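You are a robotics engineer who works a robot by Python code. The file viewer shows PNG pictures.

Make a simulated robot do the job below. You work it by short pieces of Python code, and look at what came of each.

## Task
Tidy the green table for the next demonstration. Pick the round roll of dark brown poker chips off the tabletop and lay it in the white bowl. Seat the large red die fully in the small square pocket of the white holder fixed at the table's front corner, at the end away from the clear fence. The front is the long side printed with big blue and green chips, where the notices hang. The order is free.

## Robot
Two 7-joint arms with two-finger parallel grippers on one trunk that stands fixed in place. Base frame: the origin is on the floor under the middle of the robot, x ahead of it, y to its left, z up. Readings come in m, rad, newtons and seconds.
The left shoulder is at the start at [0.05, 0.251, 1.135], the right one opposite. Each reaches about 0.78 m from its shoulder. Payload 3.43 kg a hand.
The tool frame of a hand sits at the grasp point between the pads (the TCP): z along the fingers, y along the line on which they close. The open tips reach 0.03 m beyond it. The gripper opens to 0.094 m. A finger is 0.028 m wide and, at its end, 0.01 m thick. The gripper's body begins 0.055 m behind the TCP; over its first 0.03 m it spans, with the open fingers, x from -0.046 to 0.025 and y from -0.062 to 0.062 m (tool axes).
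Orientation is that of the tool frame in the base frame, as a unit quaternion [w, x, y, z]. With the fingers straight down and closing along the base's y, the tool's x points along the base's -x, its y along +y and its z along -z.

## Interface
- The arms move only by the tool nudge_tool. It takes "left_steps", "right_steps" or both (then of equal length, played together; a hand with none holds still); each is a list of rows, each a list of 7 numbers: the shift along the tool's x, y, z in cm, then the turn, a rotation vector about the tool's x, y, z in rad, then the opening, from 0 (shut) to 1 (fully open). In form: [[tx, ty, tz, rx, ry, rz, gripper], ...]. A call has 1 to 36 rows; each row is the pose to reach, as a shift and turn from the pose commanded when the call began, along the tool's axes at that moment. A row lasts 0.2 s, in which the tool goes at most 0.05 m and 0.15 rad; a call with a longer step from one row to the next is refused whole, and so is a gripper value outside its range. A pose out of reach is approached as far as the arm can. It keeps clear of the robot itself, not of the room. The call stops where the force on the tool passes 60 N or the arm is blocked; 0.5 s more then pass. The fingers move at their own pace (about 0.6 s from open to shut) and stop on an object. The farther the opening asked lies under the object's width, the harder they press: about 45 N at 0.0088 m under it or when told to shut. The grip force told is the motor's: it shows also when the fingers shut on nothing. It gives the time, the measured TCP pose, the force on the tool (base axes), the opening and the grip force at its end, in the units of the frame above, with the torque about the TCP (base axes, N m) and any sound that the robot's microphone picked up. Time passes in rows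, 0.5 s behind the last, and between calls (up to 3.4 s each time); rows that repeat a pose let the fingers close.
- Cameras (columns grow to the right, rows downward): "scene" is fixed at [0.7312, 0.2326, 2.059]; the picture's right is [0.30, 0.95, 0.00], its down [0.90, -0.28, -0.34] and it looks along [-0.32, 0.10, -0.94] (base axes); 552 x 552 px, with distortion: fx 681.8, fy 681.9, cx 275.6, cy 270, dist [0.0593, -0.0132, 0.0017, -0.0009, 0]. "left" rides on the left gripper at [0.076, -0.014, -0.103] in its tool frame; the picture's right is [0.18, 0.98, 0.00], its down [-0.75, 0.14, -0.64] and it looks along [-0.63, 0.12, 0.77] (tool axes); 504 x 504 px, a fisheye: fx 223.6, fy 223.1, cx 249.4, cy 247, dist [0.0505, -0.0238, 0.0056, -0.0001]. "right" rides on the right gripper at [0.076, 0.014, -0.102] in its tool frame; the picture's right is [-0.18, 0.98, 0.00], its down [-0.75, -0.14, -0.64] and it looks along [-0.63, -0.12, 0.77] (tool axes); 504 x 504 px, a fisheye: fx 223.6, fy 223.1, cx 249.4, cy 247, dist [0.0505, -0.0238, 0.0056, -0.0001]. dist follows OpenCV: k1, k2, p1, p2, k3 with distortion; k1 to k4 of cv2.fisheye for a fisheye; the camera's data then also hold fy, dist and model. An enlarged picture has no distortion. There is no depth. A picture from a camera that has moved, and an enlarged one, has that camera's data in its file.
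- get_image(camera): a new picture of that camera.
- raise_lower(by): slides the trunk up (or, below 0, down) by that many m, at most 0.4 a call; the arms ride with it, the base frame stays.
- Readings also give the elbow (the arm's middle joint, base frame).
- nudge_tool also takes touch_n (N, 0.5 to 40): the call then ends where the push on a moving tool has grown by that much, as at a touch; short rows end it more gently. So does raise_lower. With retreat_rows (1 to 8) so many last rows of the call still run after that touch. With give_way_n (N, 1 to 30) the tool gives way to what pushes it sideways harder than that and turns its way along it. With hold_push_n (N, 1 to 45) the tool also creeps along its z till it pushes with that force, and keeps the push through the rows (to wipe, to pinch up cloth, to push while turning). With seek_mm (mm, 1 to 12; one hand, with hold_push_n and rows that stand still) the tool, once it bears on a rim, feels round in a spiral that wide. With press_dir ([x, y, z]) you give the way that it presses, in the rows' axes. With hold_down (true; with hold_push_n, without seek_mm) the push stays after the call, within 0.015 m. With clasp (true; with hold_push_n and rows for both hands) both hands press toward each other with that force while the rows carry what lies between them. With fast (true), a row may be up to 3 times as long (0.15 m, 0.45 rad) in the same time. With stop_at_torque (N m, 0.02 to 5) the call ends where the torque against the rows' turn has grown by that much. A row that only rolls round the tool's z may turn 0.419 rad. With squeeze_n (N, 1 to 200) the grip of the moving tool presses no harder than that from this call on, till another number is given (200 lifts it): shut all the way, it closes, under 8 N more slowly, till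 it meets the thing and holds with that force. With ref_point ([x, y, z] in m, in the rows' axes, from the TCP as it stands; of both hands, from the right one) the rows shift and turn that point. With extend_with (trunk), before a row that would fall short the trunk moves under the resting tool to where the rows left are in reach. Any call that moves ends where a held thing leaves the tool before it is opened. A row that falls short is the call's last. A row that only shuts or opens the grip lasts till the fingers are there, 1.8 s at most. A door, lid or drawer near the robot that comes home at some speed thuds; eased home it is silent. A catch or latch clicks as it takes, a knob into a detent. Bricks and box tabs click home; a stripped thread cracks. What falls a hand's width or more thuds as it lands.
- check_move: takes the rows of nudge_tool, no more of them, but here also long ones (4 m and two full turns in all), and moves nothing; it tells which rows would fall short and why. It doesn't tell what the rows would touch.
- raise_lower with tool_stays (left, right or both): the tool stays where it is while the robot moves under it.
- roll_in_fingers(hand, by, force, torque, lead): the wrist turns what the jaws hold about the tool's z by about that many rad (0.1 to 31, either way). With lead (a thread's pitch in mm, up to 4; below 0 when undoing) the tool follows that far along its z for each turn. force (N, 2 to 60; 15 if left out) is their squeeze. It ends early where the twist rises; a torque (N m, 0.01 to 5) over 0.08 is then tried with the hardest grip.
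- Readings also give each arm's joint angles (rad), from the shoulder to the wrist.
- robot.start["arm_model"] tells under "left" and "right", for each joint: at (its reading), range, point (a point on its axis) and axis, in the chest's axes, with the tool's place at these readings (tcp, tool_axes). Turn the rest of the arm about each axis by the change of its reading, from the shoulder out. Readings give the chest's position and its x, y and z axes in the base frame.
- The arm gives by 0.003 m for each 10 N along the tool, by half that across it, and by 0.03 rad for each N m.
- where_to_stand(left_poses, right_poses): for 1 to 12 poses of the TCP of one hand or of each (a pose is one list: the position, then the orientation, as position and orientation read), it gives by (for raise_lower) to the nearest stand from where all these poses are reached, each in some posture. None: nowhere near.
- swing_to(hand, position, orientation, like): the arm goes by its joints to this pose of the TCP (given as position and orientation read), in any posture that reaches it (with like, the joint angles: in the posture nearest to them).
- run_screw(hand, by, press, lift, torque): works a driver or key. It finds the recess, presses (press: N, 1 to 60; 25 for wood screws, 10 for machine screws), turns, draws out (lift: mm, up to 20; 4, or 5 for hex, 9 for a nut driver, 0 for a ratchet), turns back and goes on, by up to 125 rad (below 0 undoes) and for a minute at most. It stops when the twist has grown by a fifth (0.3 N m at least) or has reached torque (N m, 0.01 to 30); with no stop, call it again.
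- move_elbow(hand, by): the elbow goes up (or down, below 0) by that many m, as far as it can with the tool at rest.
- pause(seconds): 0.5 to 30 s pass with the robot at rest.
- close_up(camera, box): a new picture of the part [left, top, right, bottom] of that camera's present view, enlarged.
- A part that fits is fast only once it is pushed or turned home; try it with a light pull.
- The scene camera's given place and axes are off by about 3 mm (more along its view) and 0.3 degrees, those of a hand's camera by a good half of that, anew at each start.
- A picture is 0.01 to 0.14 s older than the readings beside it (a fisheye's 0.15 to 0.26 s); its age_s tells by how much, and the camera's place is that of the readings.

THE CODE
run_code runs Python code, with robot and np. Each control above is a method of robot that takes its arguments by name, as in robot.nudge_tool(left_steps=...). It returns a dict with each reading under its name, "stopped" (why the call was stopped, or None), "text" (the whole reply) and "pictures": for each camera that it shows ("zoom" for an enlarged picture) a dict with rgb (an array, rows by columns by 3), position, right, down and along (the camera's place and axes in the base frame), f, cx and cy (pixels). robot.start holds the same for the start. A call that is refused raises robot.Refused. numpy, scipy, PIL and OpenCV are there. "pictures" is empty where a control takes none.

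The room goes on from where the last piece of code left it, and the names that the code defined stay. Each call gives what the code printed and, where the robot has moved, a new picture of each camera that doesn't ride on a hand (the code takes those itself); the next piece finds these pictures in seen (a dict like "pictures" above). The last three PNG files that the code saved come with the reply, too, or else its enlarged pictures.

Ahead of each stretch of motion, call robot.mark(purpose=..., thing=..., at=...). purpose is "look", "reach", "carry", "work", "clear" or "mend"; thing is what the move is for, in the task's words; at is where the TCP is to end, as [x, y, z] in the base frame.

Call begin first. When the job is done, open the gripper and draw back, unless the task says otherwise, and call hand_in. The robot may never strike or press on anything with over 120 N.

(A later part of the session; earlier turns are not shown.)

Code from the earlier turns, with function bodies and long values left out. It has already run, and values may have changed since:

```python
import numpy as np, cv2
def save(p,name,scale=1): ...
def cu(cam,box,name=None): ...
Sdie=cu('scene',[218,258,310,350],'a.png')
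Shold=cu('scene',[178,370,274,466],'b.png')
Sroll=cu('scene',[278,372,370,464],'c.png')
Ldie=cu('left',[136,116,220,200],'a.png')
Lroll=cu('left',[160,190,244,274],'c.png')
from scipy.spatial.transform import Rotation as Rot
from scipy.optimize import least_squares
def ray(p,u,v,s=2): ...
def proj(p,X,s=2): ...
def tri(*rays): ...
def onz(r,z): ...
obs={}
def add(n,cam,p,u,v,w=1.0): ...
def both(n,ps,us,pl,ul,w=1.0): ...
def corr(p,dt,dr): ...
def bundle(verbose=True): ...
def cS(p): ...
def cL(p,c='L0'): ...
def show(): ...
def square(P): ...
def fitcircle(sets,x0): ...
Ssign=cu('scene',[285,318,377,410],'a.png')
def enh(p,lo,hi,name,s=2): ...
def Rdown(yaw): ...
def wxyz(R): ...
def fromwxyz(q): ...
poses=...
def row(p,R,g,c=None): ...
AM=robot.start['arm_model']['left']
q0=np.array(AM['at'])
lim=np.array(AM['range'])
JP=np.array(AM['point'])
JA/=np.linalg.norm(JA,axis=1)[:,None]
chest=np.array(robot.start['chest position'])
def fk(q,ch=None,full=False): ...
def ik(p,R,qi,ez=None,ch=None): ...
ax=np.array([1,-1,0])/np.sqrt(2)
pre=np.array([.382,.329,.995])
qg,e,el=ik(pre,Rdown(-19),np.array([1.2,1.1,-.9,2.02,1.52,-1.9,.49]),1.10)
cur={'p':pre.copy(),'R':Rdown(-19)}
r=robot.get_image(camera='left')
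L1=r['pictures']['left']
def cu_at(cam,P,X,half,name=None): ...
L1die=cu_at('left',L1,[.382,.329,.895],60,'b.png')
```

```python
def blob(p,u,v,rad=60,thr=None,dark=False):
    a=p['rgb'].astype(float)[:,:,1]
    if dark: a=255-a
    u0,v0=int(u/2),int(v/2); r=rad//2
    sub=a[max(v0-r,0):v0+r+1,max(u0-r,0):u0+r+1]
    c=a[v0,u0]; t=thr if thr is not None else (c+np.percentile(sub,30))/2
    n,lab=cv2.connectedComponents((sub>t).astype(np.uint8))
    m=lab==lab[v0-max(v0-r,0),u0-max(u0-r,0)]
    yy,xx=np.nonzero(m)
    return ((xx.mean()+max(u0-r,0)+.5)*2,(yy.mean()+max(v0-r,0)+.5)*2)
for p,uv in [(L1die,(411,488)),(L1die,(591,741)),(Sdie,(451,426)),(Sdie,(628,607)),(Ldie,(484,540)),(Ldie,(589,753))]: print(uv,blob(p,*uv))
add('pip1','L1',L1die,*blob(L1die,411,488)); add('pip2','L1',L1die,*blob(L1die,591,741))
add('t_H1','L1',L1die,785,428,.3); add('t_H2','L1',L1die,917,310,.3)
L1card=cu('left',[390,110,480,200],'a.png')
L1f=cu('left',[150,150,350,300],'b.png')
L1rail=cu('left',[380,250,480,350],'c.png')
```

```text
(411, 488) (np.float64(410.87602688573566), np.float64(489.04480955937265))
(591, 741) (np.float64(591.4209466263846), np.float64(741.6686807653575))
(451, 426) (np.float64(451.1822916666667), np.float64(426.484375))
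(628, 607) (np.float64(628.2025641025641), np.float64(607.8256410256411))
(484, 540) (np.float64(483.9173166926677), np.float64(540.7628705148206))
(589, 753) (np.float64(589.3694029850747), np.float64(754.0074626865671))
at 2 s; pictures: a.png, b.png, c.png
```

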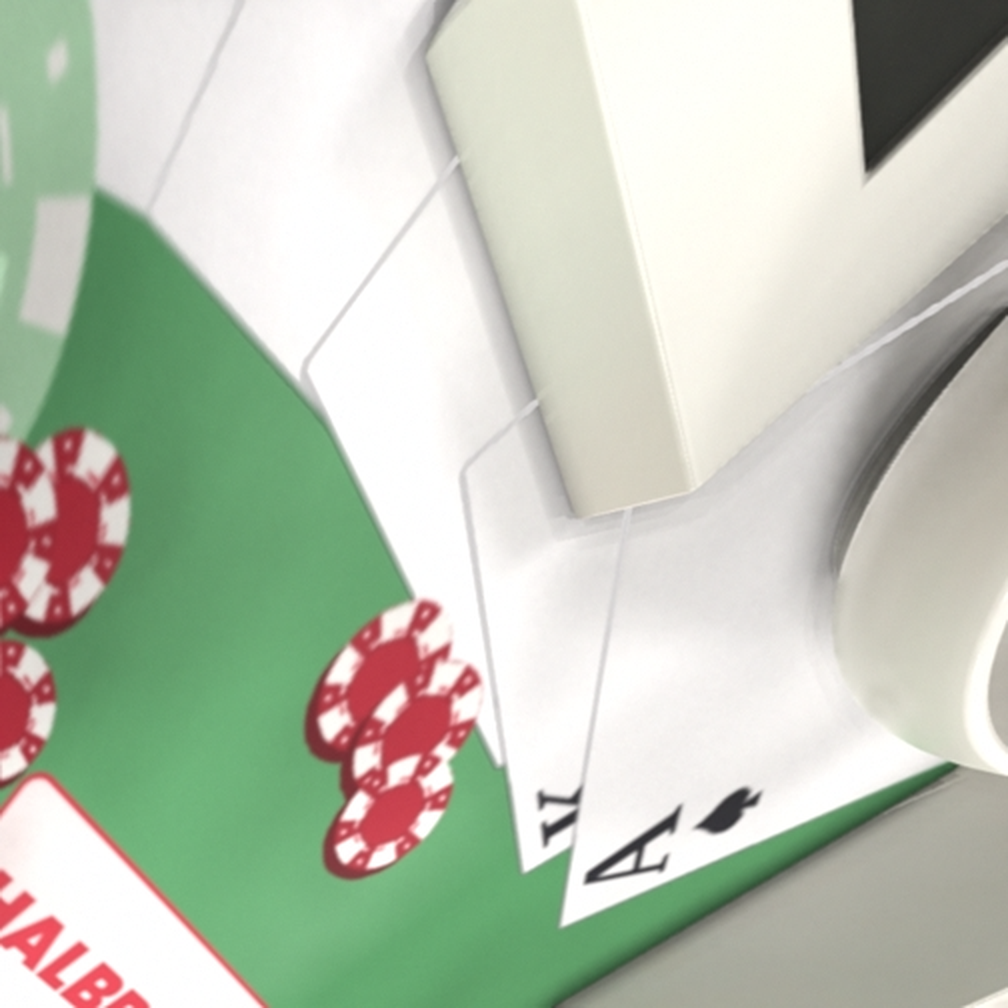

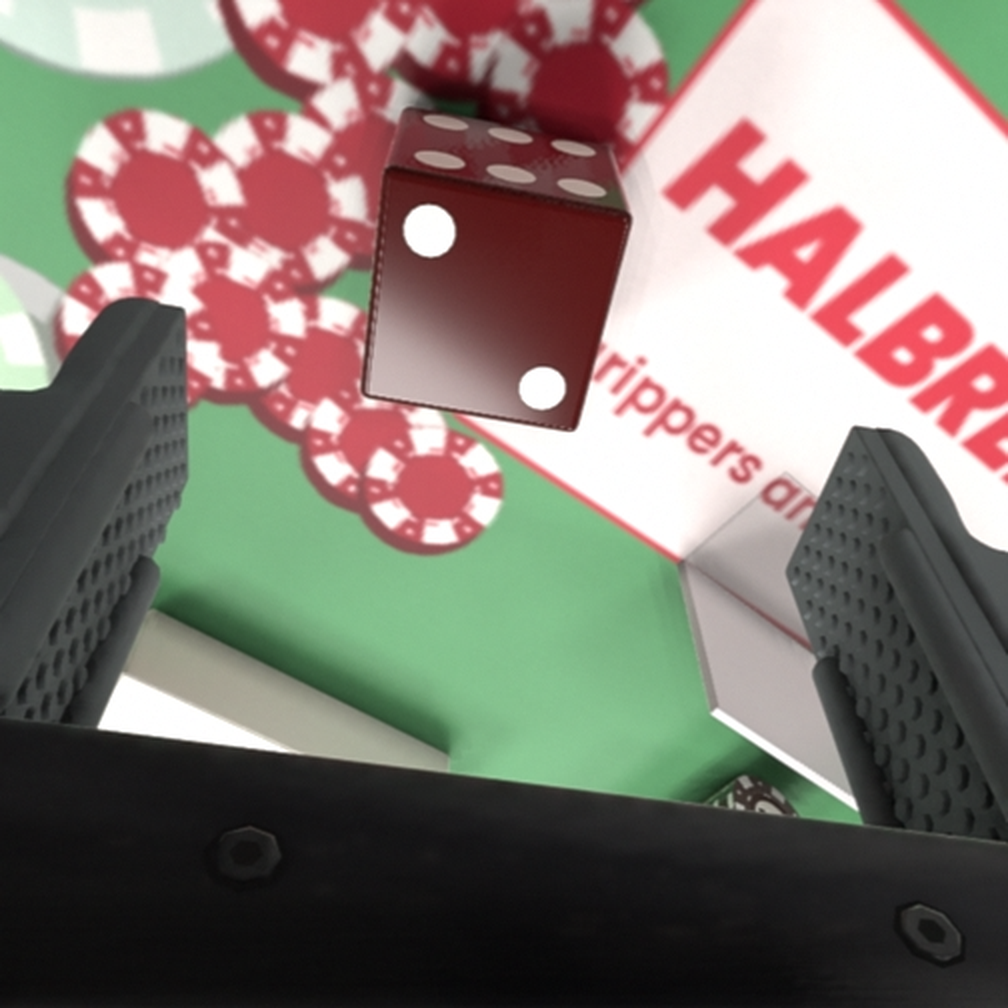

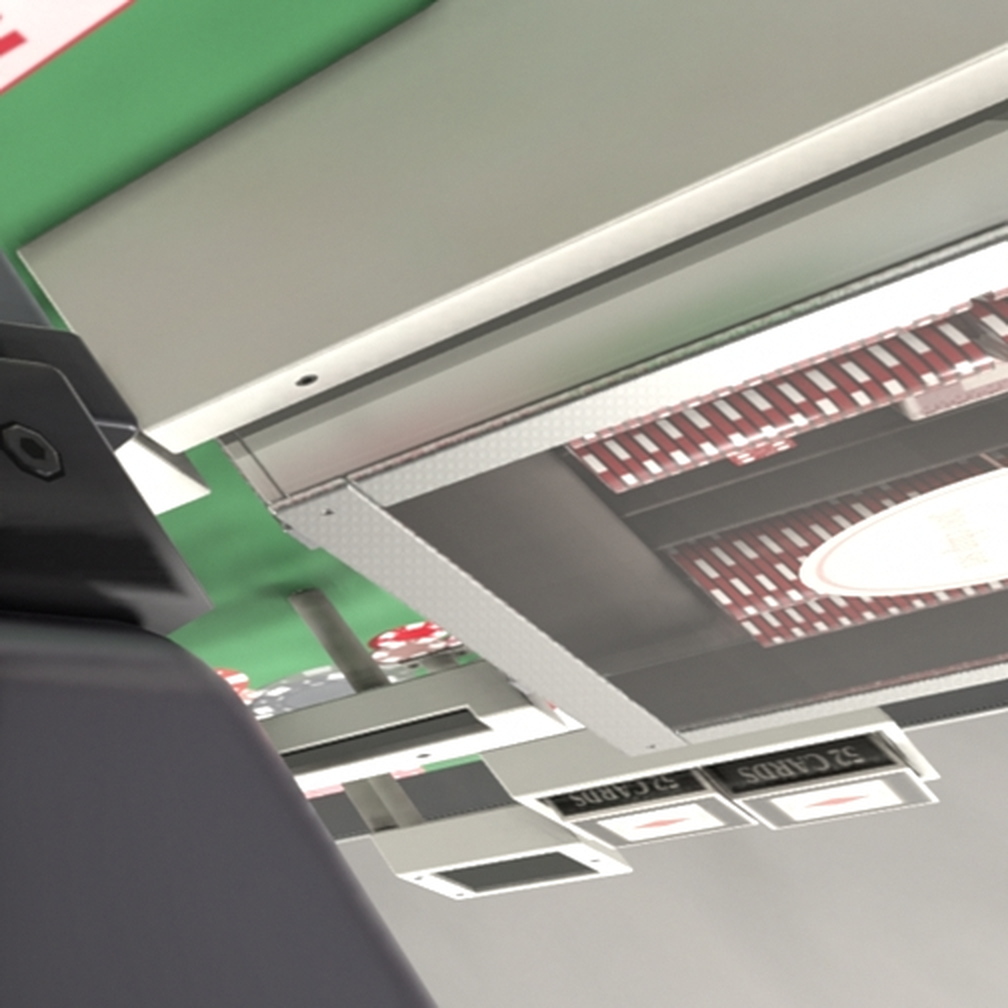

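```python
add('t_card1','L1',L1card,561,928,.4); add('t_card2','L1',L1card,523,874,.4); add('t_chip3','L1',L1card,391,814,.4)
add('bp1','L1',L1card,866,176,.4); add('rscrew','L1',L1rail,307,380,.8)
add('t_chip2','L1',L1f,158,204,.4); add('t_chip1','L1',L1die,243,85,.2)
add('sign1','S',Ssign,213,337,.4); add('sign1','L0',Lroll,420,397,.4); add('sign1','L1',L1f,715,712,.4)
PT,zt=bundle()
zd=PT['pip1'][2]
print('die',square([onz(ray(cL(L1die,'L1'),*uv),zd-.0005) for uv in [(338,388),(737,461),(648,812),(301,754)]]))
print('die S',square([onz(ray(cS(Sdie),*uv),zd) for uv in [(387,366),(702,376),(694,671),(377,661)]]))
d=PT['pip2']-PT['pip1']; print('pips',(PT['pip1']+PT['pip2'])/2,np.linalg.norm(d),np.degrees(np.arctan2(d[1],d[0]))-45)
p1=np.array([0.3827,0.3295,0.9947]); R1=fromwxyz([-0.001,0.166,0.986,0.002])
for uv in [(184,309),(186,470),(853,428),(787,572)]:
    for P in (L1f,cL(L1f,'L1')):
        o,dd=ray(P,*uv); o=R1.inv().apply(o-p1); dd=R1.inv().apply(dd); print(uv,onz((o,dd),.03),end=' ')
    print()
```

```text
S [ 0.0016 -0.0029 -0.0039  0.0011  0.0051 -0.0011] L [-0.0022 -0.001   0.0002  0.0003 -0.0004  0.0001] table 0.8634087103575866 0.0024438314452656477 cost 9.6170330258779
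L0 [-0.0003  0.0002  0.0001 -0.0002 -0.0016  0.0018]
L1 [ 0.0002 -0.0003 -0.0001  0.0003  0.0014 -0.0017]
pip1 [0.3644 0.3178 0.9096] [0.0017 0.0018 0.0023] [[0.2, 0.0], [-0.1, 0.2], [-0.1, -0.2]]
pip2 [0.3989 0.3345 0.9097] [0.0017 0.0018 0.0023] [[-0.1, 0.0], [-0.1, 0.2], [0.1, -0.1]]
t_H1 [0.379  0.3663 0.8634] [0.0018 0.0019 0.0024] [[-0.1, -1.7], [-2.1, 0.4], [2.1, 1.8]]
t_H2 [0.3661 0.3842 0.8634] [0.0017 0.0019 0.0024] [[0.3, 0.1], [0.0, -0.6], [-0.2, 0.4]]
t_chip1 [0.3281 0.3012 0.8634] [0.0017 0.0019 0.0025] [[1.6, 0.9], [-0.4, -2.4], [-1.0, 3.0]]
t_chip2 [0.3643 0.2531 0.8634] [0.0017 0.0019 0.0024] [[-1.2, 0.9], [1.6, -1.4], [0.6, 0.5]]
screw1 [0.5243 0.1775 0.8928] [0.002  0.002  0.0024] [[-0.1, -0.0], [0.1, 0.1]]
pc1 [0.5193 0.2076 0.8917] [0.002  0.002  0.0025] [[-1.0, -0.3], [1.3, 0.7]]
pc2 [0.555  0.1719 0.8915] [0.0021 0.002  0.0025] [[0.5, 0.1], [-0.7, -0.4]]
t_reddot [0.6745 0.3688 0.8634] [0.0023 0.0021 0.0024] [[0.1, -0.0], [-0.2, -0.0]]
bscrew [0.2474 0.5804 0.8937] [0.0018 0.0021 0.0026] [[-0.1, 0.1], [0.2, 0.0]]
bp1 [0.2545 0.5499 0.8924] [0.0018 0.0021 0.0024] [[0.6, 0.1], [-0.7, 0.3], [-0.4, -1.0]]
bp2 [0.2179 0.5141 0.8908] [0.0018 0.002  0.0029] [[0.0, -0.0], [-0.0, -0.0]]
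bp3 [0.2182 0.5863 0.8926] [0.0019 0.0022 0.0029] [[-0.1, 0.1], [0.2, 0.0]]
t_card1 [0.4251 0.6242 0.8634] [0.002  0.0023 0.0025] [[0.6, -0.5], [-0.4, 0.7], [-1.6, -1.3]]
t_card2 [0.399  0.5949 0.8634] [0.002  0.0023 0.0025] [[-0.4, 0.2], [0.6, 1.4], [0.0, -1.2]]
t_chip3 [0.3688 0.5316 0.8634] [0.0019 0.0021 0.0024] [[-0.3, -0.9], [0.5, 1.0], [-0.4, 0.9]]
rscrew [0.5607 0.5624 0.9414] [0.0021 0.0022 0.0023] [[0.3, -0.1], [-0.8, -0.3], [0.2, 0.0]]
bolt [-0.1     1.1379  0.0498] [0.0068 0.0093 0.0177] [[-0.1, 0.3], [0.6, -0.0]]
sign1 [0.4831 0.3664 0.9249] [0.0019 0.0019 0.0023] [[-0.5, 0.2], [0.3, -0.4], [0.6, 0.6]]
die (array([0.3813, 0.3263, 0.9091]), [0.0457, 0.0457, 0.0459, 0.0452], [71.53, -18.5, -109.14, 161.22])
die S (array([0.3819, 0.3262, 0.9096]), [0.0468, 0.0455, 0.0465, 0.0456], [70.86, -18.82, -109.11, 161.56])
pips [0.3816 0.3262 0.9096] 0.03833677564196567 -19.11200705385498
(184, 309) [ 0.0144 -0.0467  0.03  ] (184, 309) [ 0.0154 -0.0486  0.03  ] 
(186, 470) [-0.0118 -0.0469  0.03  ] (186, 470) [-0.0107 -0.0487  0.03  ] 
(853, 428) [0.0139 0.0517 0.03  ] (853, 428) [0.0151 0.0491 0.03  ] 
(787, 572) [-0.0136  0.0518  0.03  ] (787, 572) [-0.0122  0.0493  0.03  ]
at 2 s; pictures: none, as the robot has not moved
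```

```python
from scipy.spatial.transform import Slerp
from scipy.interpolate import PchipInterpolator
def ease(s): return 0.5-0.5*np.cos(np.pi*s)
def line(p,R,g0,g1,n):
    sl=Slerp([0,1],Rot.concatenate([cur['R'],R])); out=[]
    for i in range(1,n+1):
        s=ease(i/n); out.append((cur['p']+(np.array(p)-cur['p'])*s,sl(min(s,1)),g0+(g1-g0)*s))
    return out
def run(path,**kw):
    global cur,last
    rows=[row(*w) for w in path]
    r=robot.nudge_tool(left_steps=rows,**kw); last=r
    if r['stopped'] is None: cur={'p':np.array(path[-1][0],float),'R':path[-1][1]}
    else: cur={'p':np.array(r['left_position']),'R':fromwxyz(r['left_orientation'])}
    print('\n'.join(l for l in r['text'].split('\n') if not l.startswith('right') and not l.startswith('chest ax'))); print('stopped:',r['stopped'])
    return r
# aim at the die as the measured pose sees it
off=cur['p']-p1
g=np.array([.3812,.3262,.915])+off*[1,1,0]
robot.mark(purpose='reach',thing='large red die',at=list(map(float,g)))
path=line(g,Rdown(-19),1,.72,6)+[(g,Rdown(-19),0.0)]
r=run(path,squeeze_n=30)
r=robot.get_image(camera='left'); L2=r['pictures']['left']; save(L2,'a.png',2)
L2die=cu('left',[170,130,330,290],'b.png')
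```

```text
t: 5.5
left_position: [0.3813, 0.3253, 0.9133]
left_orientation: [0.0, 0.166, 0.986, 0.0]
left_force: [-0.3, 0.5, 0.5]
left_ft_torque: [0.02, 0.0, -0.01]
left_width: 0.0465
left_grip_force: 26.3
left_joint angles: [1.037, 1.171, -1.038, 2.044, 1.407, -1.691, 0.475]
left_elbow: [0.1682, 0.5185, 1.0755]
left joints allow a turn about the tool's z of: [3.491, -2.443]
trunk travel left (down, up): [-0.35, 0.082]
chest position: [0.0003, 0.0001, 1.13]
stopped: None
at 6 s; pictures: scene, a.png, b.png
```

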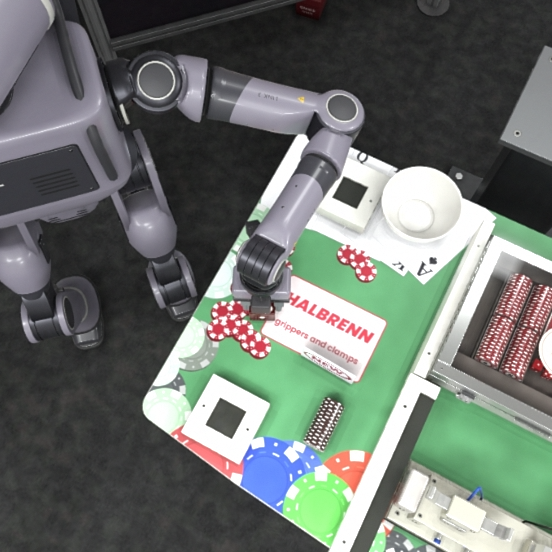

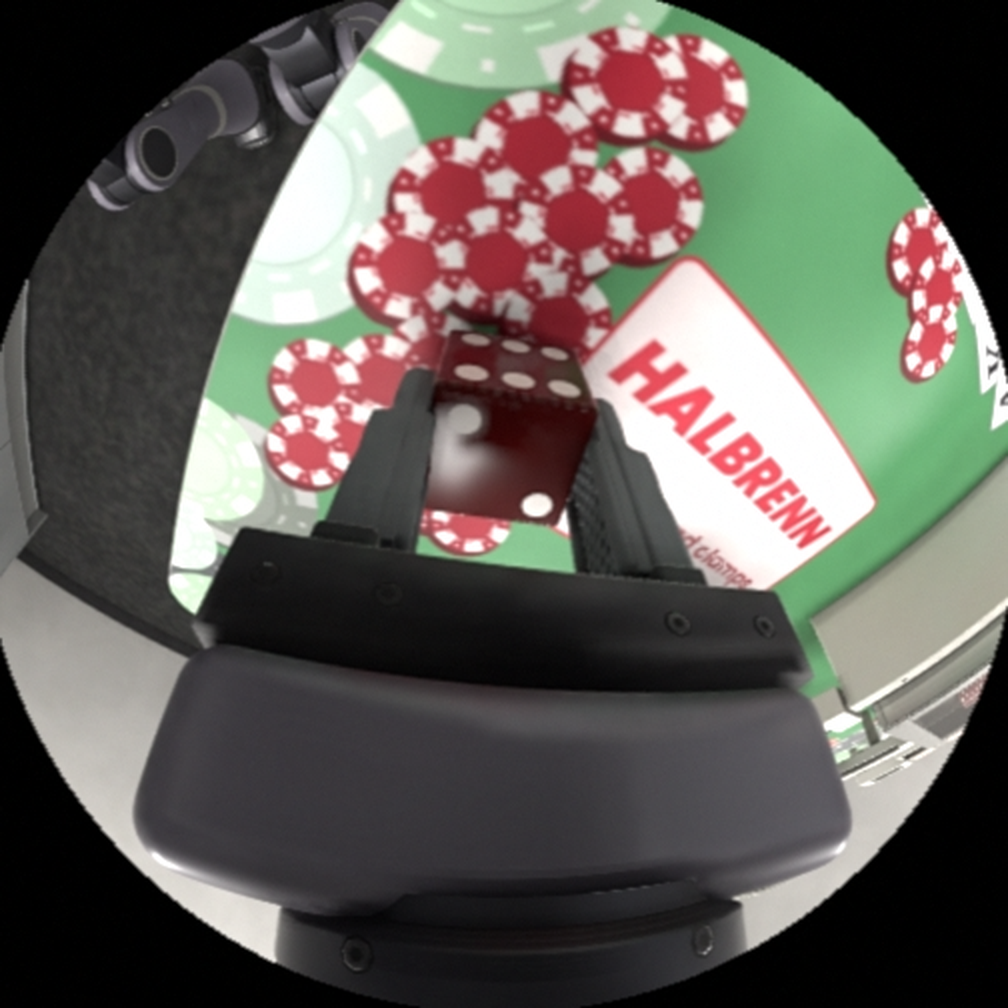

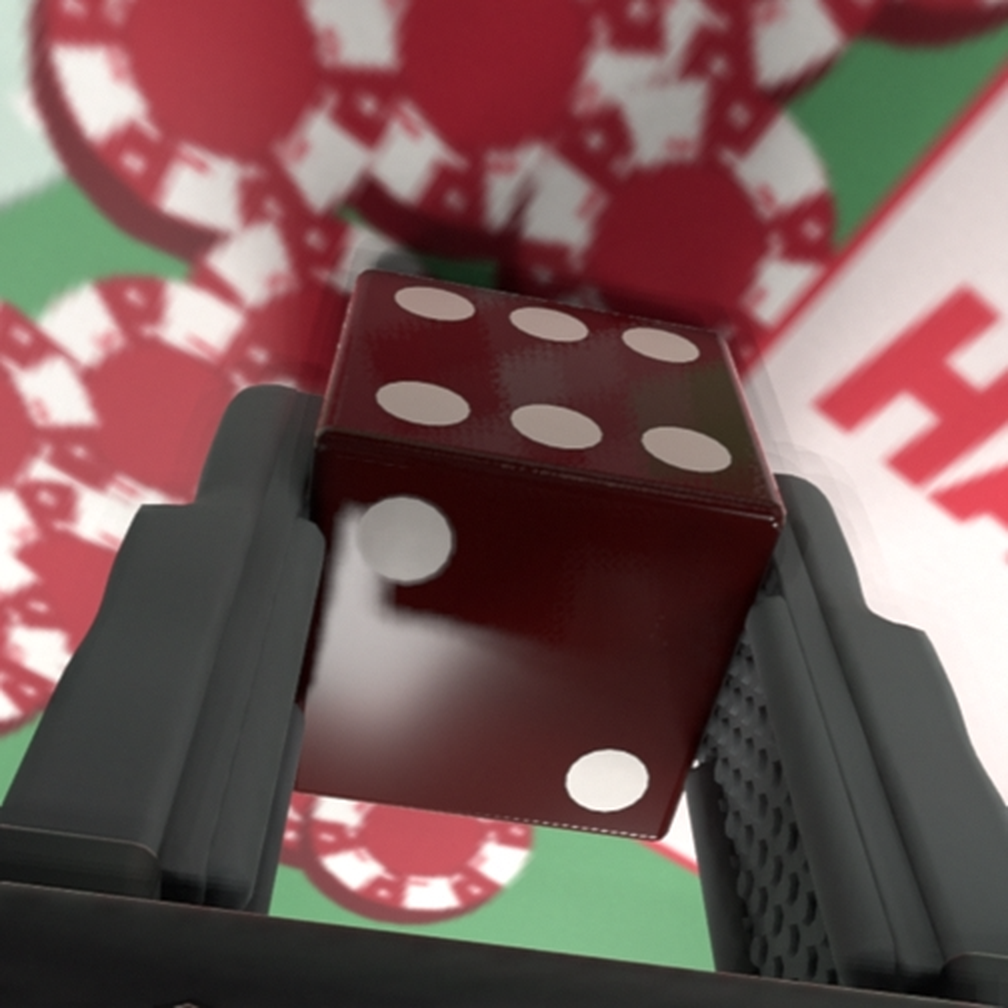

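```python
from scipy.special import comb
def curve(ctrl,R,g0,g1,n,rs=(0,1),gs=(0,1)):
    P=np.array([cur['p']]+[np.array(c,float) for c in ctrl]); k=len(P)-1
    t=np.linspace(0,1,400); B=np.stack([comb(k,i)*t**i*(1-t)**(k-i) for i in range(k+1)],1)@P
    L=np.r_[0,np.cumsum(np.linalg.norm(np.diff(B,axis=0),axis=1))]; L/=L[-1]
    sl=Slerp([0,1],Rot.concatenate([cur['R'],R])); out=[]
    for i in range(1,n+1):
        s=ease(i/n); p=np.array([np.interp(s,L,B[:,j]) for j in range(3)])
        sr=float(np.clip((s-rs[0])/(rs[1]-rs[0]),0,1)); sg=float(np.clip((s-gs[0])/(gs[1]-gs[0]),0,1))
        out.append((p,sl(sr),g0+(g1-g0)*sg))
    return out
zh=PT['screw1'][2]
pk=square([onz(ray(cS(Shold),*uv),zh-.001) for uv in [(486,320),(785,481),(620,792),(316,625)]]); print(pk)
tgt=np.array([pk[0][0],pk[0][1],.966])
c0=cur['p']
path=curve([c0+[0,0,.09],c0+[0,0,.09],[tgt[0],tgt[1],1.0],tgt],Rdown(-45),0,0,12,rs=(.12,.95))
for w in path: print(w[0])
chk=robot.check_move(left_steps=[row(*w) for w in path])['text']; print(chk)
```

```text
(array([0.5552, 0.2079, 0.8918]), [0.0505, 0.0505, 0.0509, 0.0504], [44.84, -44.85, -135.24, 134.69])
[0.3805 0.3257 0.9197]
[0.3806 0.3256 0.9335]
[0.3822 0.3246 0.9554]
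[0.3927 0.3174 0.9804]
[0.4179 0.3005 0.9932]
[0.4474 0.2806 0.9962]
[0.477  0.2606 0.9949]
[0.5045 0.2421 0.9912]
[0.5278 0.2264 0.9856]
[0.545  0.2148 0.9786]
[0.554  0.2086 0.9704]
[0.5552 0.2079 0.966 ]
every row is in reach
at 6 s; pictures: scene
```

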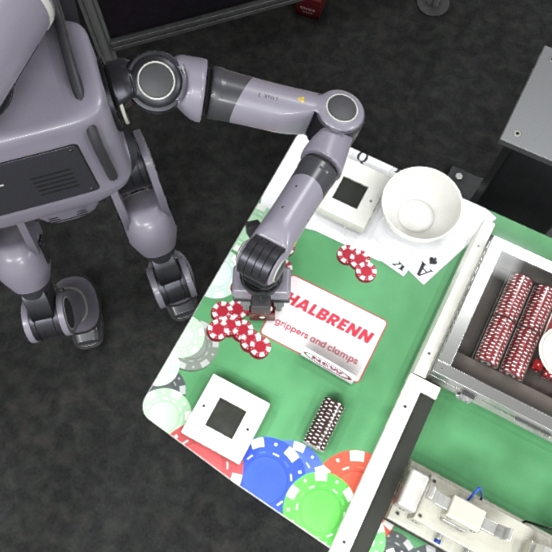

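```python
robot.mark(purpose='carry',thing='large red die',at=list(map(float,tgt)))
r=run(path)
p3=np.array(r['left_position']); R3=fromwxyz(r['left_orientation'])
r=robot.get_image(camera='left'); L3=r['pictures']['left']; save(L3,'a.png',2)
L3die=cu('left',[170,130,330,290],'b.png')
S3=cu('scene',[178,370,274,466],'c.png')
```

```text
t: 8.2
left_position: [0.5549, 0.207, 0.9651]
left_orientation: [-0.001, 0.383, 0.924, 0.0]
left_force: [-0.2, 0.1, -1.3]
left_ft_torque: [0.0, -0.03, -0.02]
left_width: 0.0465
left_grip_force: 26.4
left_joint angles: [1.443, 0.478, -1.278, 1.19, 1.377, -1.745, -0.106]
left_elbow: [0.3233, 0.3709, 1.1084]
left joints allow a turn about the tool's z of: [2.793, -3.142]
trunk travel left (down, up): [-0.35, 0.082]
chest position: [0.0001, -0.0006, 1.1387]
stopped: None
at 8 s; pictures: scene, a.png, b.png, c.png
```

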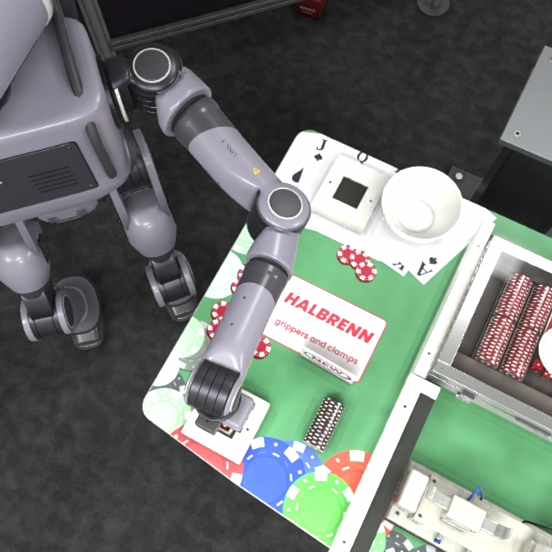

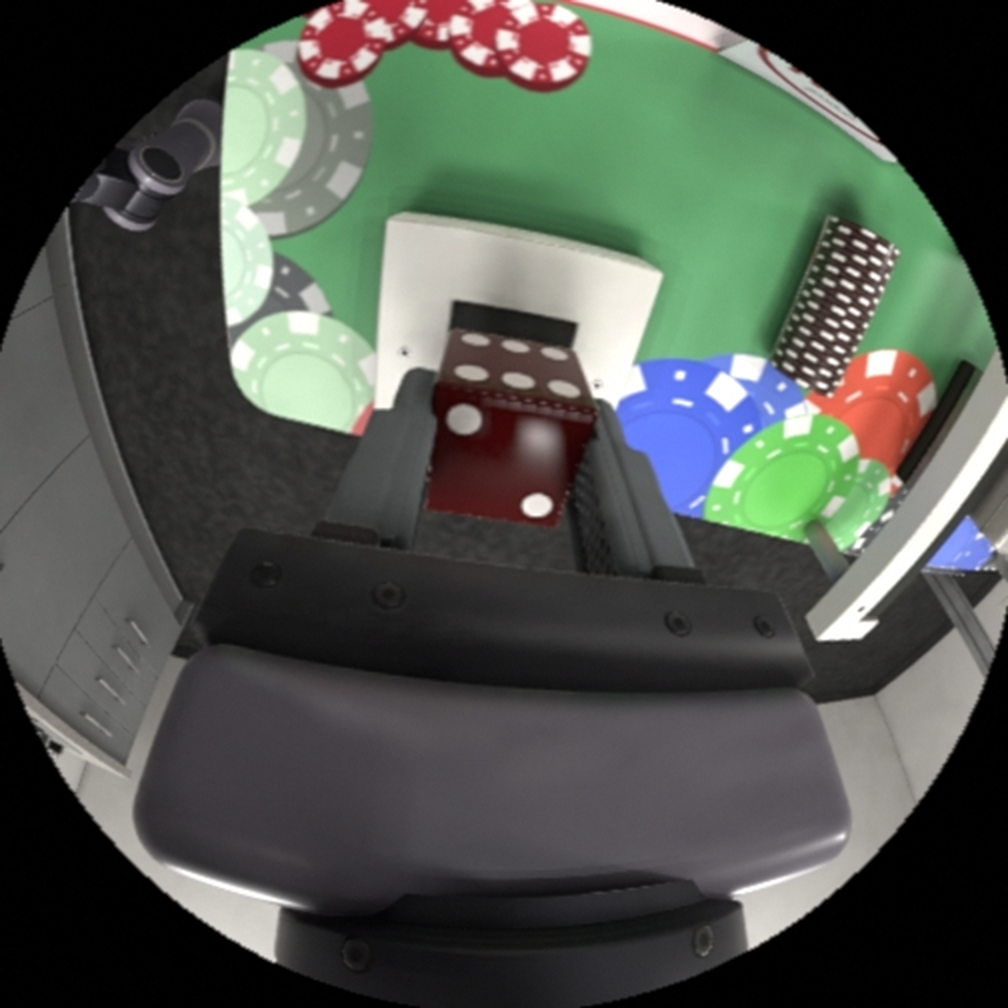

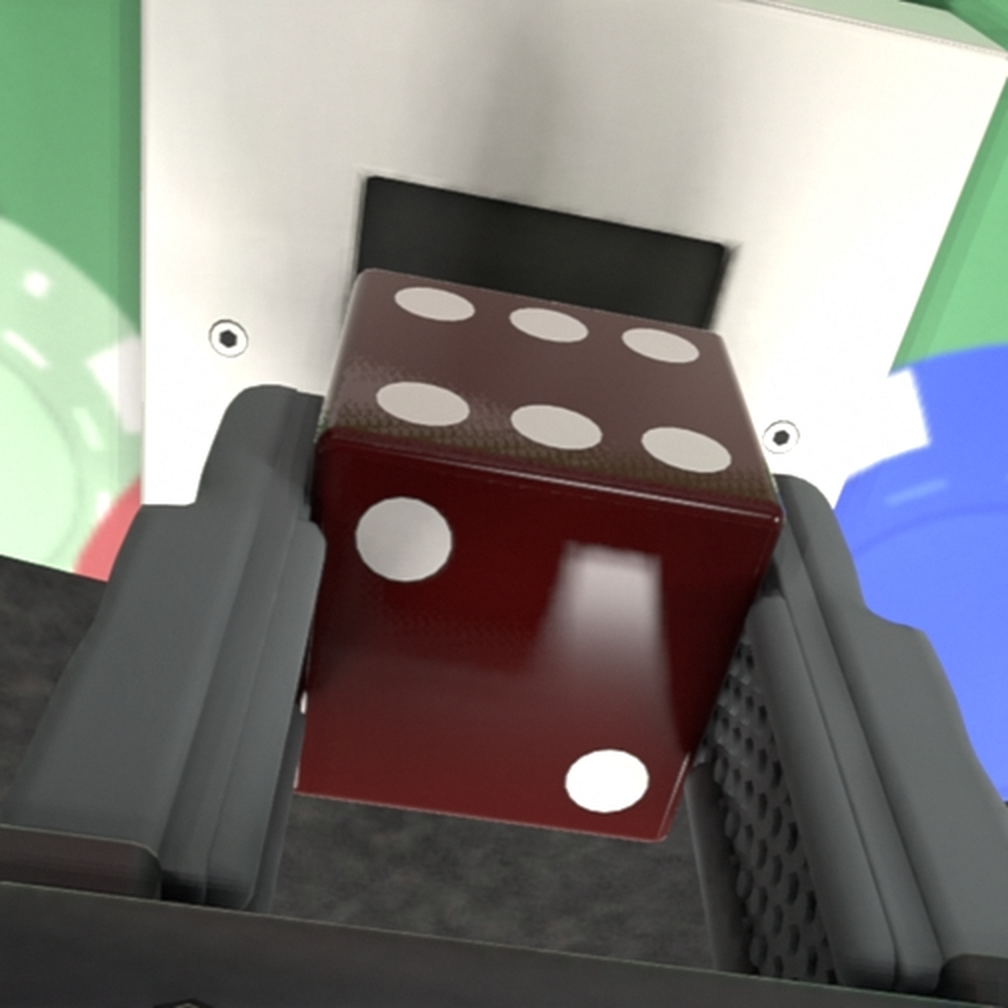

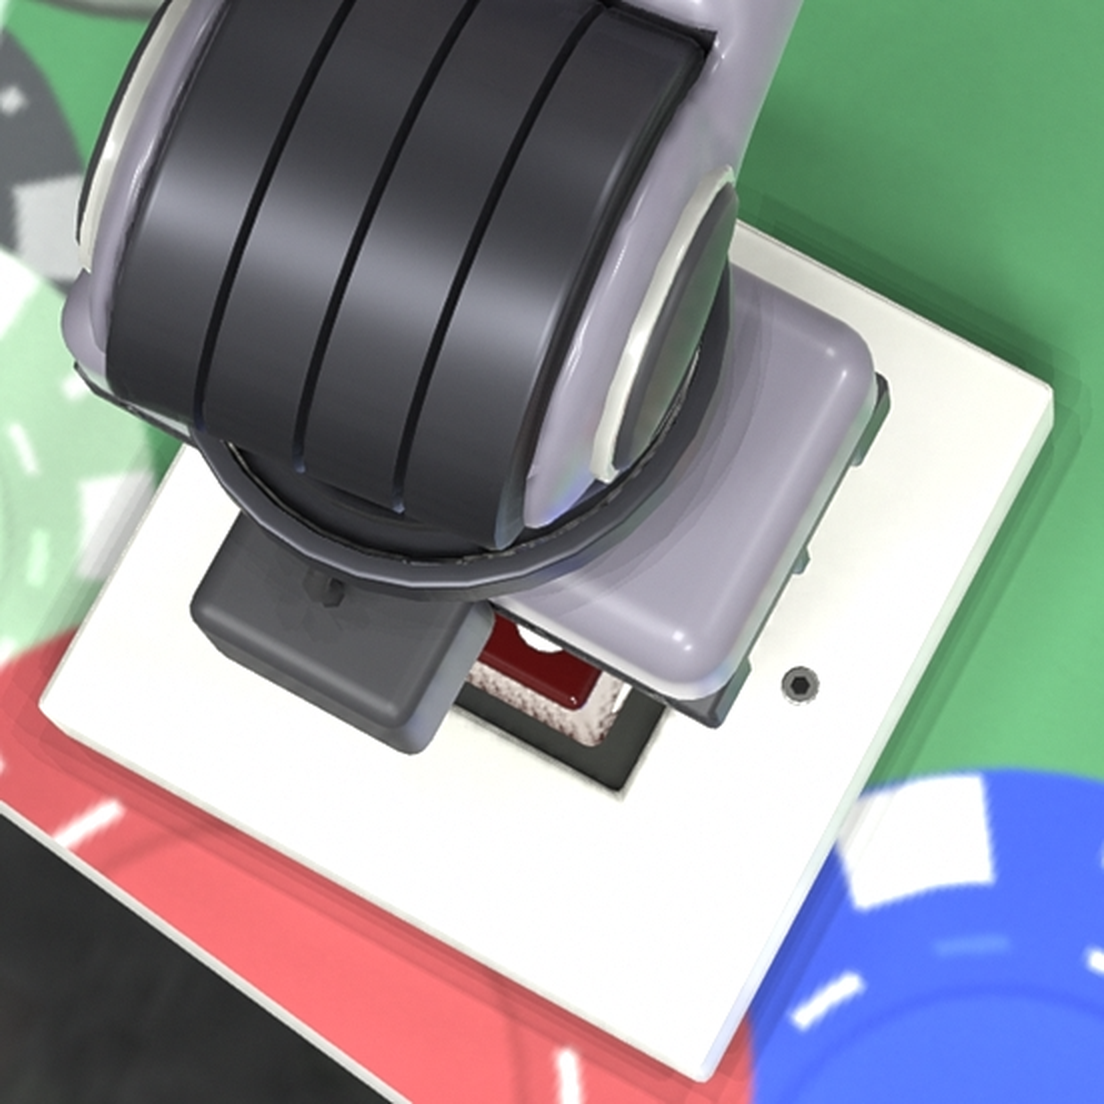

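```python
for p,uv in [(L3die,(228,338)),(L3die,(781,437)),(Shold,(296,412)),(Shold,(800,685))]: print(blob(p,*uv,rad=24,dark=True))
add('screw1','L3',L3die,*blob(L3die,228,338,rad=24,dark=True)); add('screw2','L3',L3die,*blob(L3die,781,437,rad=24,dark=True)); add('screw2','S',Shold,*blob(Shold,800,685,rad=24,dark=True))
add('pc1','L3',L3die,369,177,.4); add('pc4','L3',L3die,727,245,.4); add('pc4','S',Shold,785,481,.4)
add('t_H1','L2',L2die,813,407,.3); add('t_H2','L2',L2die,970,288,.3); add('t_chip3','L2',L2,929,345,1); add('t_chip2','L2',L2,312,381,1)
L3roll=cu('left',[370,100,460,210],'a.png')
L3chip=cu('left',[320,160,400,240],'b.png')
```

```text
(np.float64(228.12280701754386), np.float64(338.9298245614035))
(np.float64(781.5777777777778), np.float64(437.4888888888889))
(np.float64(296.54700854700855), np.float64(412.34188034188037))
(np.float64(800.2803347280335), np.float64(684.1882845188285))
at 8 s; pictures: a.png, b.png
```

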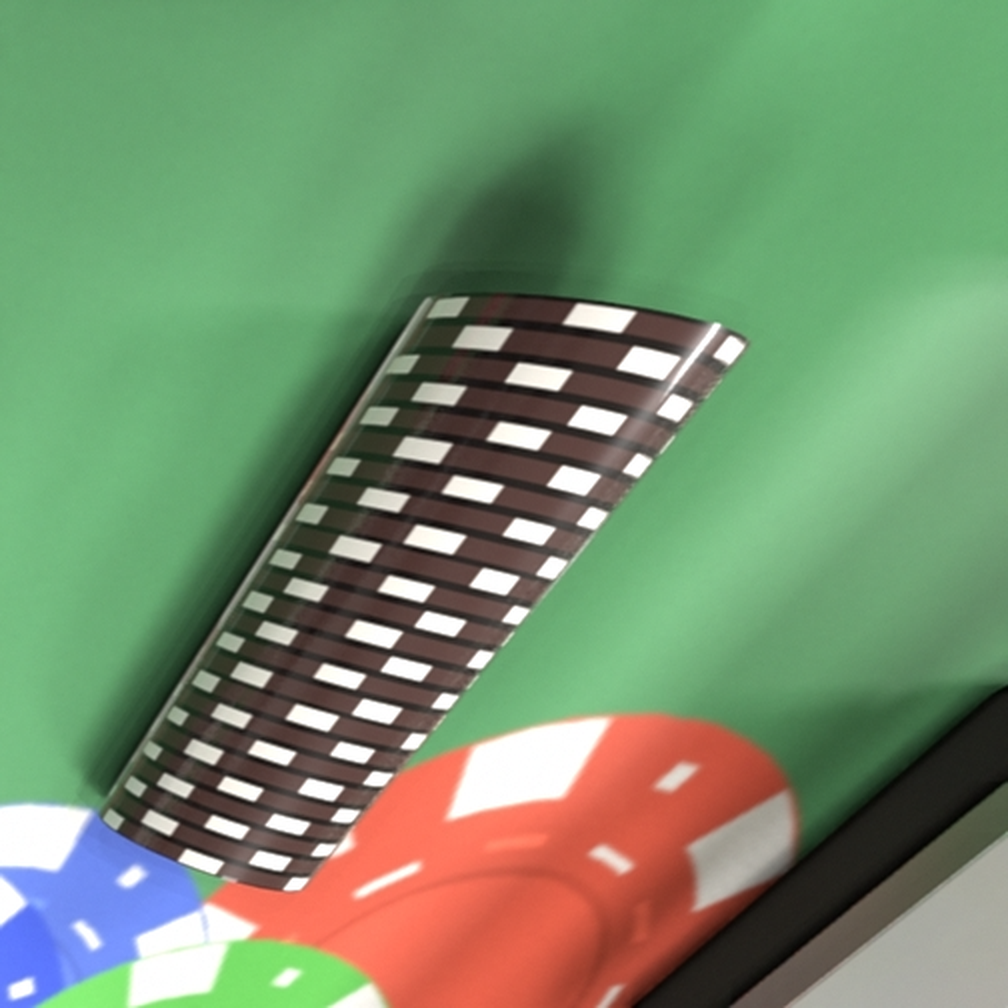

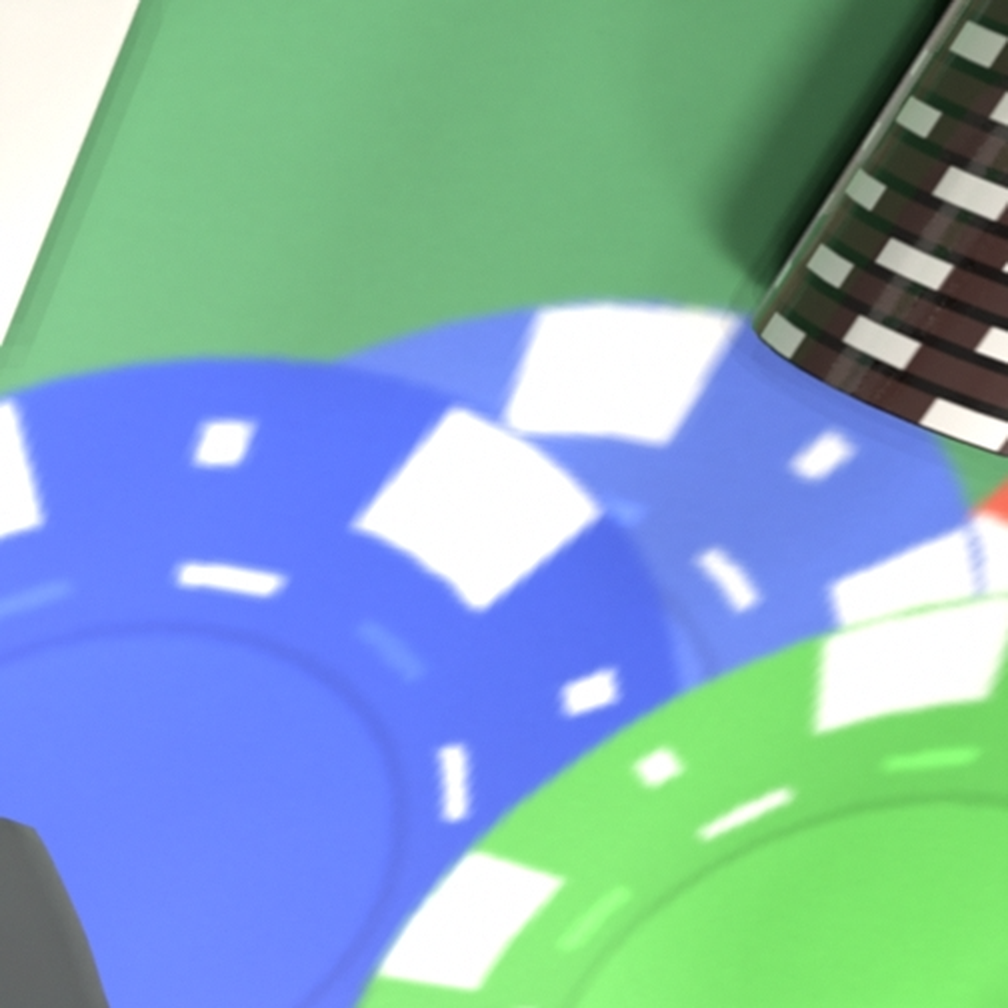

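```python
add('t_reddot','L3',L3roll,679,777,.6); add('t_bluedot','S',Sroll,411,1017,.6); add('t_bluedot','L3',L3chip,822,455,.6)
PT,zt=bundle()
P3=cL(L3die,'L3')
dpip=np.linalg.norm(PT['pip2']-PT['pip1'])
a=blob(L3die,404,539); b=blob(L3die,607,780); print(a,b)
from scipy.optimize import brentq
z=brentq(lambda z:np.linalg.norm(onz(ray(P3,*a),z)-onz(ray(P3,*b),z))-dpip,.9,1.0)
A,B=onz(ray(P3,*a),z),onz(ray(P3,*b),z); dc=(A+B)/2
print('die top centre',dc,'yaw',np.degrees(np.arctan2(*(B-A)[1::-1]))-45,'in tool',R3.inv().apply(dc-p3))
print('die corners',square([onz(ray(P3,*uv),z-.0004) for uv in [(316,433),(786,512),(666,842),(293,791)]]))
print('bottom near corners',[onz(ray(P3,*uv),z-.0455) for uv in [(361,266),(724,331)]])
sc=(PT['screw1']+PT['screw2'])/2; d=PT['screw2']-PT['screw1']; print('screw mid',sc,np.degrees(np.arctan2(d[1],d[0])))
pk=square([onz(ray(cS(Shold),*uv),PT['pc1'][2]) for uv in [(486,320),(785,481),(620,792),(316,625)]]); print(pk)
print('offset',pk[0]-dc)
```

```text
S [ 0.0014 -0.0013 -0.006   0.0021  0.0056 -0.0021] L [-0.0014 -0.0007  0.0005  0.0007 -0.     -0.001 ] table 0.8614927934537523 0.0020615196195921193 cost 498.7391763838544
L0 [-0.0005  0.0001  0.0001  0.001  -0.001   0.0019]
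L1 [ 0.0001 -0.0009  0.0001  0.0014  0.0003 -0.0018]
L2 [ 0.0005  0.0001  0.0004 -0.0005  0.004  -0.0029]
L3 [-0.0003  0.0006 -0.0006 -0.0016 -0.0025  0.0021]
pip1 [0.3646 0.3182 0.9079] [0.0013 0.0013 0.002 ] [[0.2, 0.0], [-0.2, 0.1], [-0.0, -0.2]]
pip2 [0.3992 0.335  0.9081] [0.0014 0.0013 0.002 ] [[0.1, 0.0], [-0.3, 0.3], [0.0, -0.3]]
t_H1 [0.3792 0.3668 0.8614] [0.0014 0.0014 0.0021] [[-0.6, -1.0], [-2.5, 0.6], [1.4, 2.3], [1.9, -1.6]]
t_H2 [0.3662 0.385  0.8615] [0.0014 0.0014 0.0021] [[1.4, -0.2], [1.1, -0.4], [0.9, 0.1], [-4.6, -0.2]]
t_chip1 [0.3281 0.3015 0.8615] [0.0013 0.0013 0.0021] [[1.1, 1.0], [-0.1, -2.7], [-0.2, 3.6]]
t_chip2 [0.3641 0.2531 0.8615] [0.0013 0.0013 0.0021] [[-3.6, -0.3], [0.6, -3.7], [0.2, -0.8], [2.2, 1.9]]
screw1 [0.5253 0.1777 0.8911] [0.0015 0.0014 0.0021] [[0.9, 0.6], [0.3, 0.3], [-1.5, -0.1]]
pc1 [0.52   0.208  0.8897] [0.0015 0.0014 0.0021] [[-0.1, -0.7], [1.8, -0.0], [-1.2, 2.2]]
pc2 [0.5559 0.1721 0.8897] [0.0015 0.0014 0.0021] [[0.8, 0.2], [-1.0, -0.6]]
t_reddot [0.6752 0.3702 0.8615] [0.0019 0.0017 0.0021] [[3.3, -3.5], [1.2, 0.2], [-328.7, 60.2]]
bscrew [0.2468 0.5817 0.8918] [0.0016 0.0018 0.0023] [[-0.0, 0.0], [0.1, 0.0]]
bp1 [0.2541 0.551  0.891 ] [0.0016 0.0017 0.0022] [[0.6, -0.5], [-0.8, 0.7], [-0.7, -1.0]]
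bp2 [0.2172 0.5151 0.8888] [0.0016 0.0017 0.0027] [[0.0, -0.0], [-0.0, -0.0]]
bp3 [0.2174 0.5877 0.8906] [0.0017 0.0019 0.0027] [[-0.0, 0.0], [0.1, 0.0]]
t_card1 [0.4252 0.6258 0.8615] [0.0019 0.002  0.0021] [[0.6, -0.5], [-0.6, 0.8], [-1.5, -1.4]]
t_card2 [0.3989 0.5964 0.8615] [0.0018 0.0019 0.0021] [[-0.4, 0.1], [0.5, 1.5], [-0.0, -1.4]]
t_chip3 [0.369  0.5328 0.8615] [0.0017 0.0017 0.0021] [[0.0, 0.3], [0.1, 1.7], [-1.2, 1.7], [0.5, -1.1]]
rscrew [0.5613 0.5637 0.9397] [0.0019 0.0018 0.002 ] [[0.4, -0.1], [-1.1, -0.2], [0.2, -0.1]]
bolt [-0.1069  1.1462  0.036 ] [0.0067 0.0089 0.0173] [[-0.1, 0.3], [0.7, -0.0]]
sign1 [0.4836 0.367  0.9233] [0.0015 0.0014 0.002 ] [[0.1, 0.1], [-0.3, -0.3], [0.4, 0.2]]
screw2 [0.5852 0.2375 0.8913] [0.0016 0.0014 0.002 ] [[1.3, -0.5], [-1.4, 0.2]]
pc4 [0.5559 0.2438 0.8883] [0.0016 0.0014 0.0023] [[0.2, -0.1], [-0.2, 0.0]]
t_bluedot [0.6578 0.329  0.8614] [0.0019 0.0017 0.0021] [[-7.3, 1.1], [2.4, -0.6]]
(np.float64(404.1252359974827), np.float64(539.6620516047828)) (np.float64(606.986124876115), np.float64(781.0277502477701))
die top centre [0.5555 0.2069 0.9609] yaw -45.20687407335368 in tool [-0.0005  0.0004  0.0042]
die corners (array([0.5553, 0.2074, 0.9605]), [0.0457, 0.0454, 0.0448, 0.0453], [44.94, -44.55, -135.24, 136.57])
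bottom near corners [array([0.523 , 0.2072, 0.9154]), array([0.555 , 0.2396, 0.9154])]
screw mid [0.5552 0.2076 0.8912] 44.9312571786469
(array([0.556 , 0.2081, 0.8897]), [0.0507, 0.0506, 0.0511, 0.0506], [44.89, -44.8, -135.2, 134.74])
offset [ 0.0005  0.0012 -0.0712]
at 8 s; pictures: none, as the robot has not moved
```

```python
obs['t_reddot']=[o for o in obs['t_reddot'] if o[0]!='L3']
PT,zt=bundle()
P3=cL(L3die,'L3')
dpip=np.linalg.norm(PT['pip2']-PT['pip1'])
z=brentq(lambda z:np.linalg.norm(onz(ray(P3,*a),z)-onz(ray(P3,*b),z))-dpip,.9,1.0)
A,B=onz(ray(P3,*a),z),onz(ray(P3,*b),z); dc=(A+B)/2
print('die top centre',dc,'yaw',np.degrees(np.arctan2(*(B-A)[1::-1]))-45,'in tool',R3.inv().apply(dc-p3))
print('bottom near corners',[onz(ray(P3,*uv),z-.0455) for uv in [(361,266),(724,331)]])
sc=(PT['screw1']+PT['screw2'])/2; d=PT['screw2']-PT['screw1']; print('screw mid',sc,np.degrees(np.arctan2(d[1],d[0])))
pk=square([onz(ray(cS(Shold),*uv),PT['pc1'][2]) for uv in [(486,320),(785,481),(620,792),(316,625)]]); print(pk)
print('offset',pk[0]-dc, sc-dc)
```

```text
S [ 0.0014 -0.001  -0.0072  0.0016  0.0057 -0.0018] L [-0.0016 -0.0002  0.001   0.0005  0.001  -0.0014] table 0.8609441125280634 0.0021030803181621735 cost 28.57529975605959
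L0 [-0.0004  0.      0.0001  0.0009 -0.0025  0.0028]
L1 [ 0.0002 -0.001   0.0002  0.0013 -0.0005 -0.0012]
L2 [ 0.0006  0.      0.0005 -0.0005  0.0034 -0.0027]
L3 [-0.0004  0.0008 -0.001  -0.0014  0.0005  0.0005]
pip1 [0.3654 0.318  0.9076] [0.0013 0.0013 0.0021] [[0.1, 0.0], [-0.2, 0.2], [0.0, -0.2]]
pip2 [0.4001 0.3348 0.9077] [0.0014 0.0014 0.002 ] [[0.0, 0.0], [-0.2, 0.3], [0.1, -0.3]]
t_H1 [0.3801 0.3666 0.8609] [0.0014 0.0014 0.0021] [[-0.7, -0.7], [-2.3, 0.5], [1.3, 2.2], [2.1, -1.6]]
t_H2 [0.3671 0.3849 0.861 ] [0.0014 0.0015 0.0021] [[1.4, 0.1], [1.3, -0.6], [0.8, -0.0], [-4.5, -0.1]]
t_chip1 [0.3289 0.3013 0.861 ] [0.0013 0.0014 0.0021] [[1.0, 1.2], [0.1, -2.8], [-0.1, 3.3]]
t_chip2 [0.365  0.2528 0.861 ] [0.0013 0.0014 0.0021] [[-3.8, 0.1], [0.7, -3.7], [0.1, -1.0], [2.4, 1.7]]
screw1 [0.5262 0.1772 0.8907] [0.0015 0.0014 0.0021] [[0.5, 0.4], [0.3, 0.4], [-1.0, -0.2]]
pc1 [0.5209 0.2076 0.8892] [0.0015 0.0014 0.0022] [[-0.5, -1.0], [2.0, -0.2], [-0.4, 2.8]]
pc2 [0.5569 0.1717 0.8893] [0.0015 0.0015 0.0022] [[0.6, 0.2], [-0.8, -0.5]]
t_reddot [0.6767 0.3694 0.8609] [0.0019 0.0017 0.0021] [[0.2, -0.1], [-0.4, 0.1]]
bscrew [0.2477 0.5818 0.8915] [0.0017 0.0018 0.0024] [[-0.0, 0.0], [0.1, 0.0]]
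bp1 [0.2549 0.551  0.8907] [0.0016 0.0018 0.0022] [[0.5, -0.6], [-0.7, 0.5], [-0.6, -0.6]]
bp2 [0.2181 0.5151 0.8885] [0.0016 0.0017 0.0027] [[0.0, -0.0], [-0.0, -0.0]]
bp3 [0.2183 0.5877 0.8904] [0.0017 0.0019 0.0027] [[-0.0, 0.0], [0.1, 0.0]]
t_card1 [0.4262 0.6259 0.861 ] [0.0019 0.002  0.0021] [[0.6, -0.5], [-0.4, 0.6], [-1.9, -1.5]]
t_card2 [0.3999 0.5965 0.8609] [0.0018 0.0019 0.0021] [[-0.3, 0.2], [0.7, 1.2], [-0.4, -1.4]]
t_chip3 [0.3699 0.5328 0.861 ] [0.0017 0.0018 0.0021] [[0.2, 0.2], [0.4, 1.4], [-1.3, 1.6], [0.2, -1.0]]
rscrew [0.5624 0.5637 0.9394] [0.0019 0.0019 0.0021] [[0.4, -0.2], [-0.9, -0.2], [0.1, -0.0]]
bolt [-0.1054  1.1464  0.0356] [0.0067 0.009  0.0173] [[-0.1, 0.2], [0.5, -0.0]]
sign1 [0.4846 0.3668 0.923 ] [0.0015 0.0015 0.0021] [[-0.1, 0.1], [-0.0, -0.2], [0.4, 0.2]]
screw2 [0.5862 0.2373 0.8907] [0.0016 0.0015 0.0021] [[0.4, -0.2], [-0.4, 0.1]]
pc4 [0.5568 0.2436 0.8875] [0.0016 0.0015 0.0023] [[-0.3, 0.2], [0.4, -0.1]]
t_bluedot [0.659  0.3296 0.8608] [0.0018 0.0017 0.0021] [[-1.1, -0.4], [0.9, 0.5]]
die top centre [0.5561 0.2067 0.9613] yaw -44.994601307998394 in tool [-0.0011  0.0006  0.0038]
bottom near corners [array([0.5236, 0.2069, 0.9158]), array([0.5555, 0.2394, 0.9158])]
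screw mid [0.5562 0.2072 0.8907] 44.99138725991129
(array([0.557 , 0.2077, 0.8892]), [0.0508, 0.0507, 0.0512, 0.0506], [44.87, -44.82, -135.21, 134.72])
offset [ 0.0009  0.001  -0.072 ] [ 0.0001  0.0006 -0.0706]
at 8 s; pictures: none, as the robot has not moved
```

```python
c0=cur['p'].copy(); sh=np.array([.0005,.0008,0])
dz=[.004,.009,.014,.018,.021,.023,.025,.0265,.028,.0295,.031,.033,.035,.037,.039,.041]
path=[(c0+sh*min(1,d/.012)-[0,0,d],cur['R'],0) for d in dz]
robot.mark(purpose='carry',thing='large red die',at=[.5555,.2078,.938])
r=run(path,touch_n=5)
p4=np.array(r['left_position']); R4=fromwxyz(r['left_orientation'])
L4die=cu('left',[170,130,330,290],'a.png')
L4e=cu('left',[210,145,300,205],'b.png')
S4=cu('scene',[178,370,274,466],'c.png')
```

```text
t: 10.9
left_position: [0.5565, 0.2093, 0.9419]
left_orientation: [0.0, 0.383, 0.924, 0.0]
left_force: [-0.6, 0.1, -0.1]
left_ft_torque: [0.01, 0.05, 0.03]
left_width: 0.0465
left_grip_force: 27.1
left_joint angles: [1.398, 0.48, -1.285, 1.189, 1.351, -1.702, -0.113]
left_elbow: [0.3186, 0.3717, 1.097]
left joints allow a turn about the tool's z of: [2.793, -3.142]
trunk travel left (down, up): [-0.355, 0.077]
chest position: [-0.0, -0.0007, 1.1387]
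stopped in row 11 (left hand): the force on the tool changed by as much as was asked; the commanded pose now lies on the row's line, as far along as the tool got
stopped: stopped in row 11 (left hand): the force on the tool changed by as much as was asked; the commanded pose now lies on the row's line, as far along as the tool got
at 11 s; pictures: scene, a.png, b.png, c.png
```

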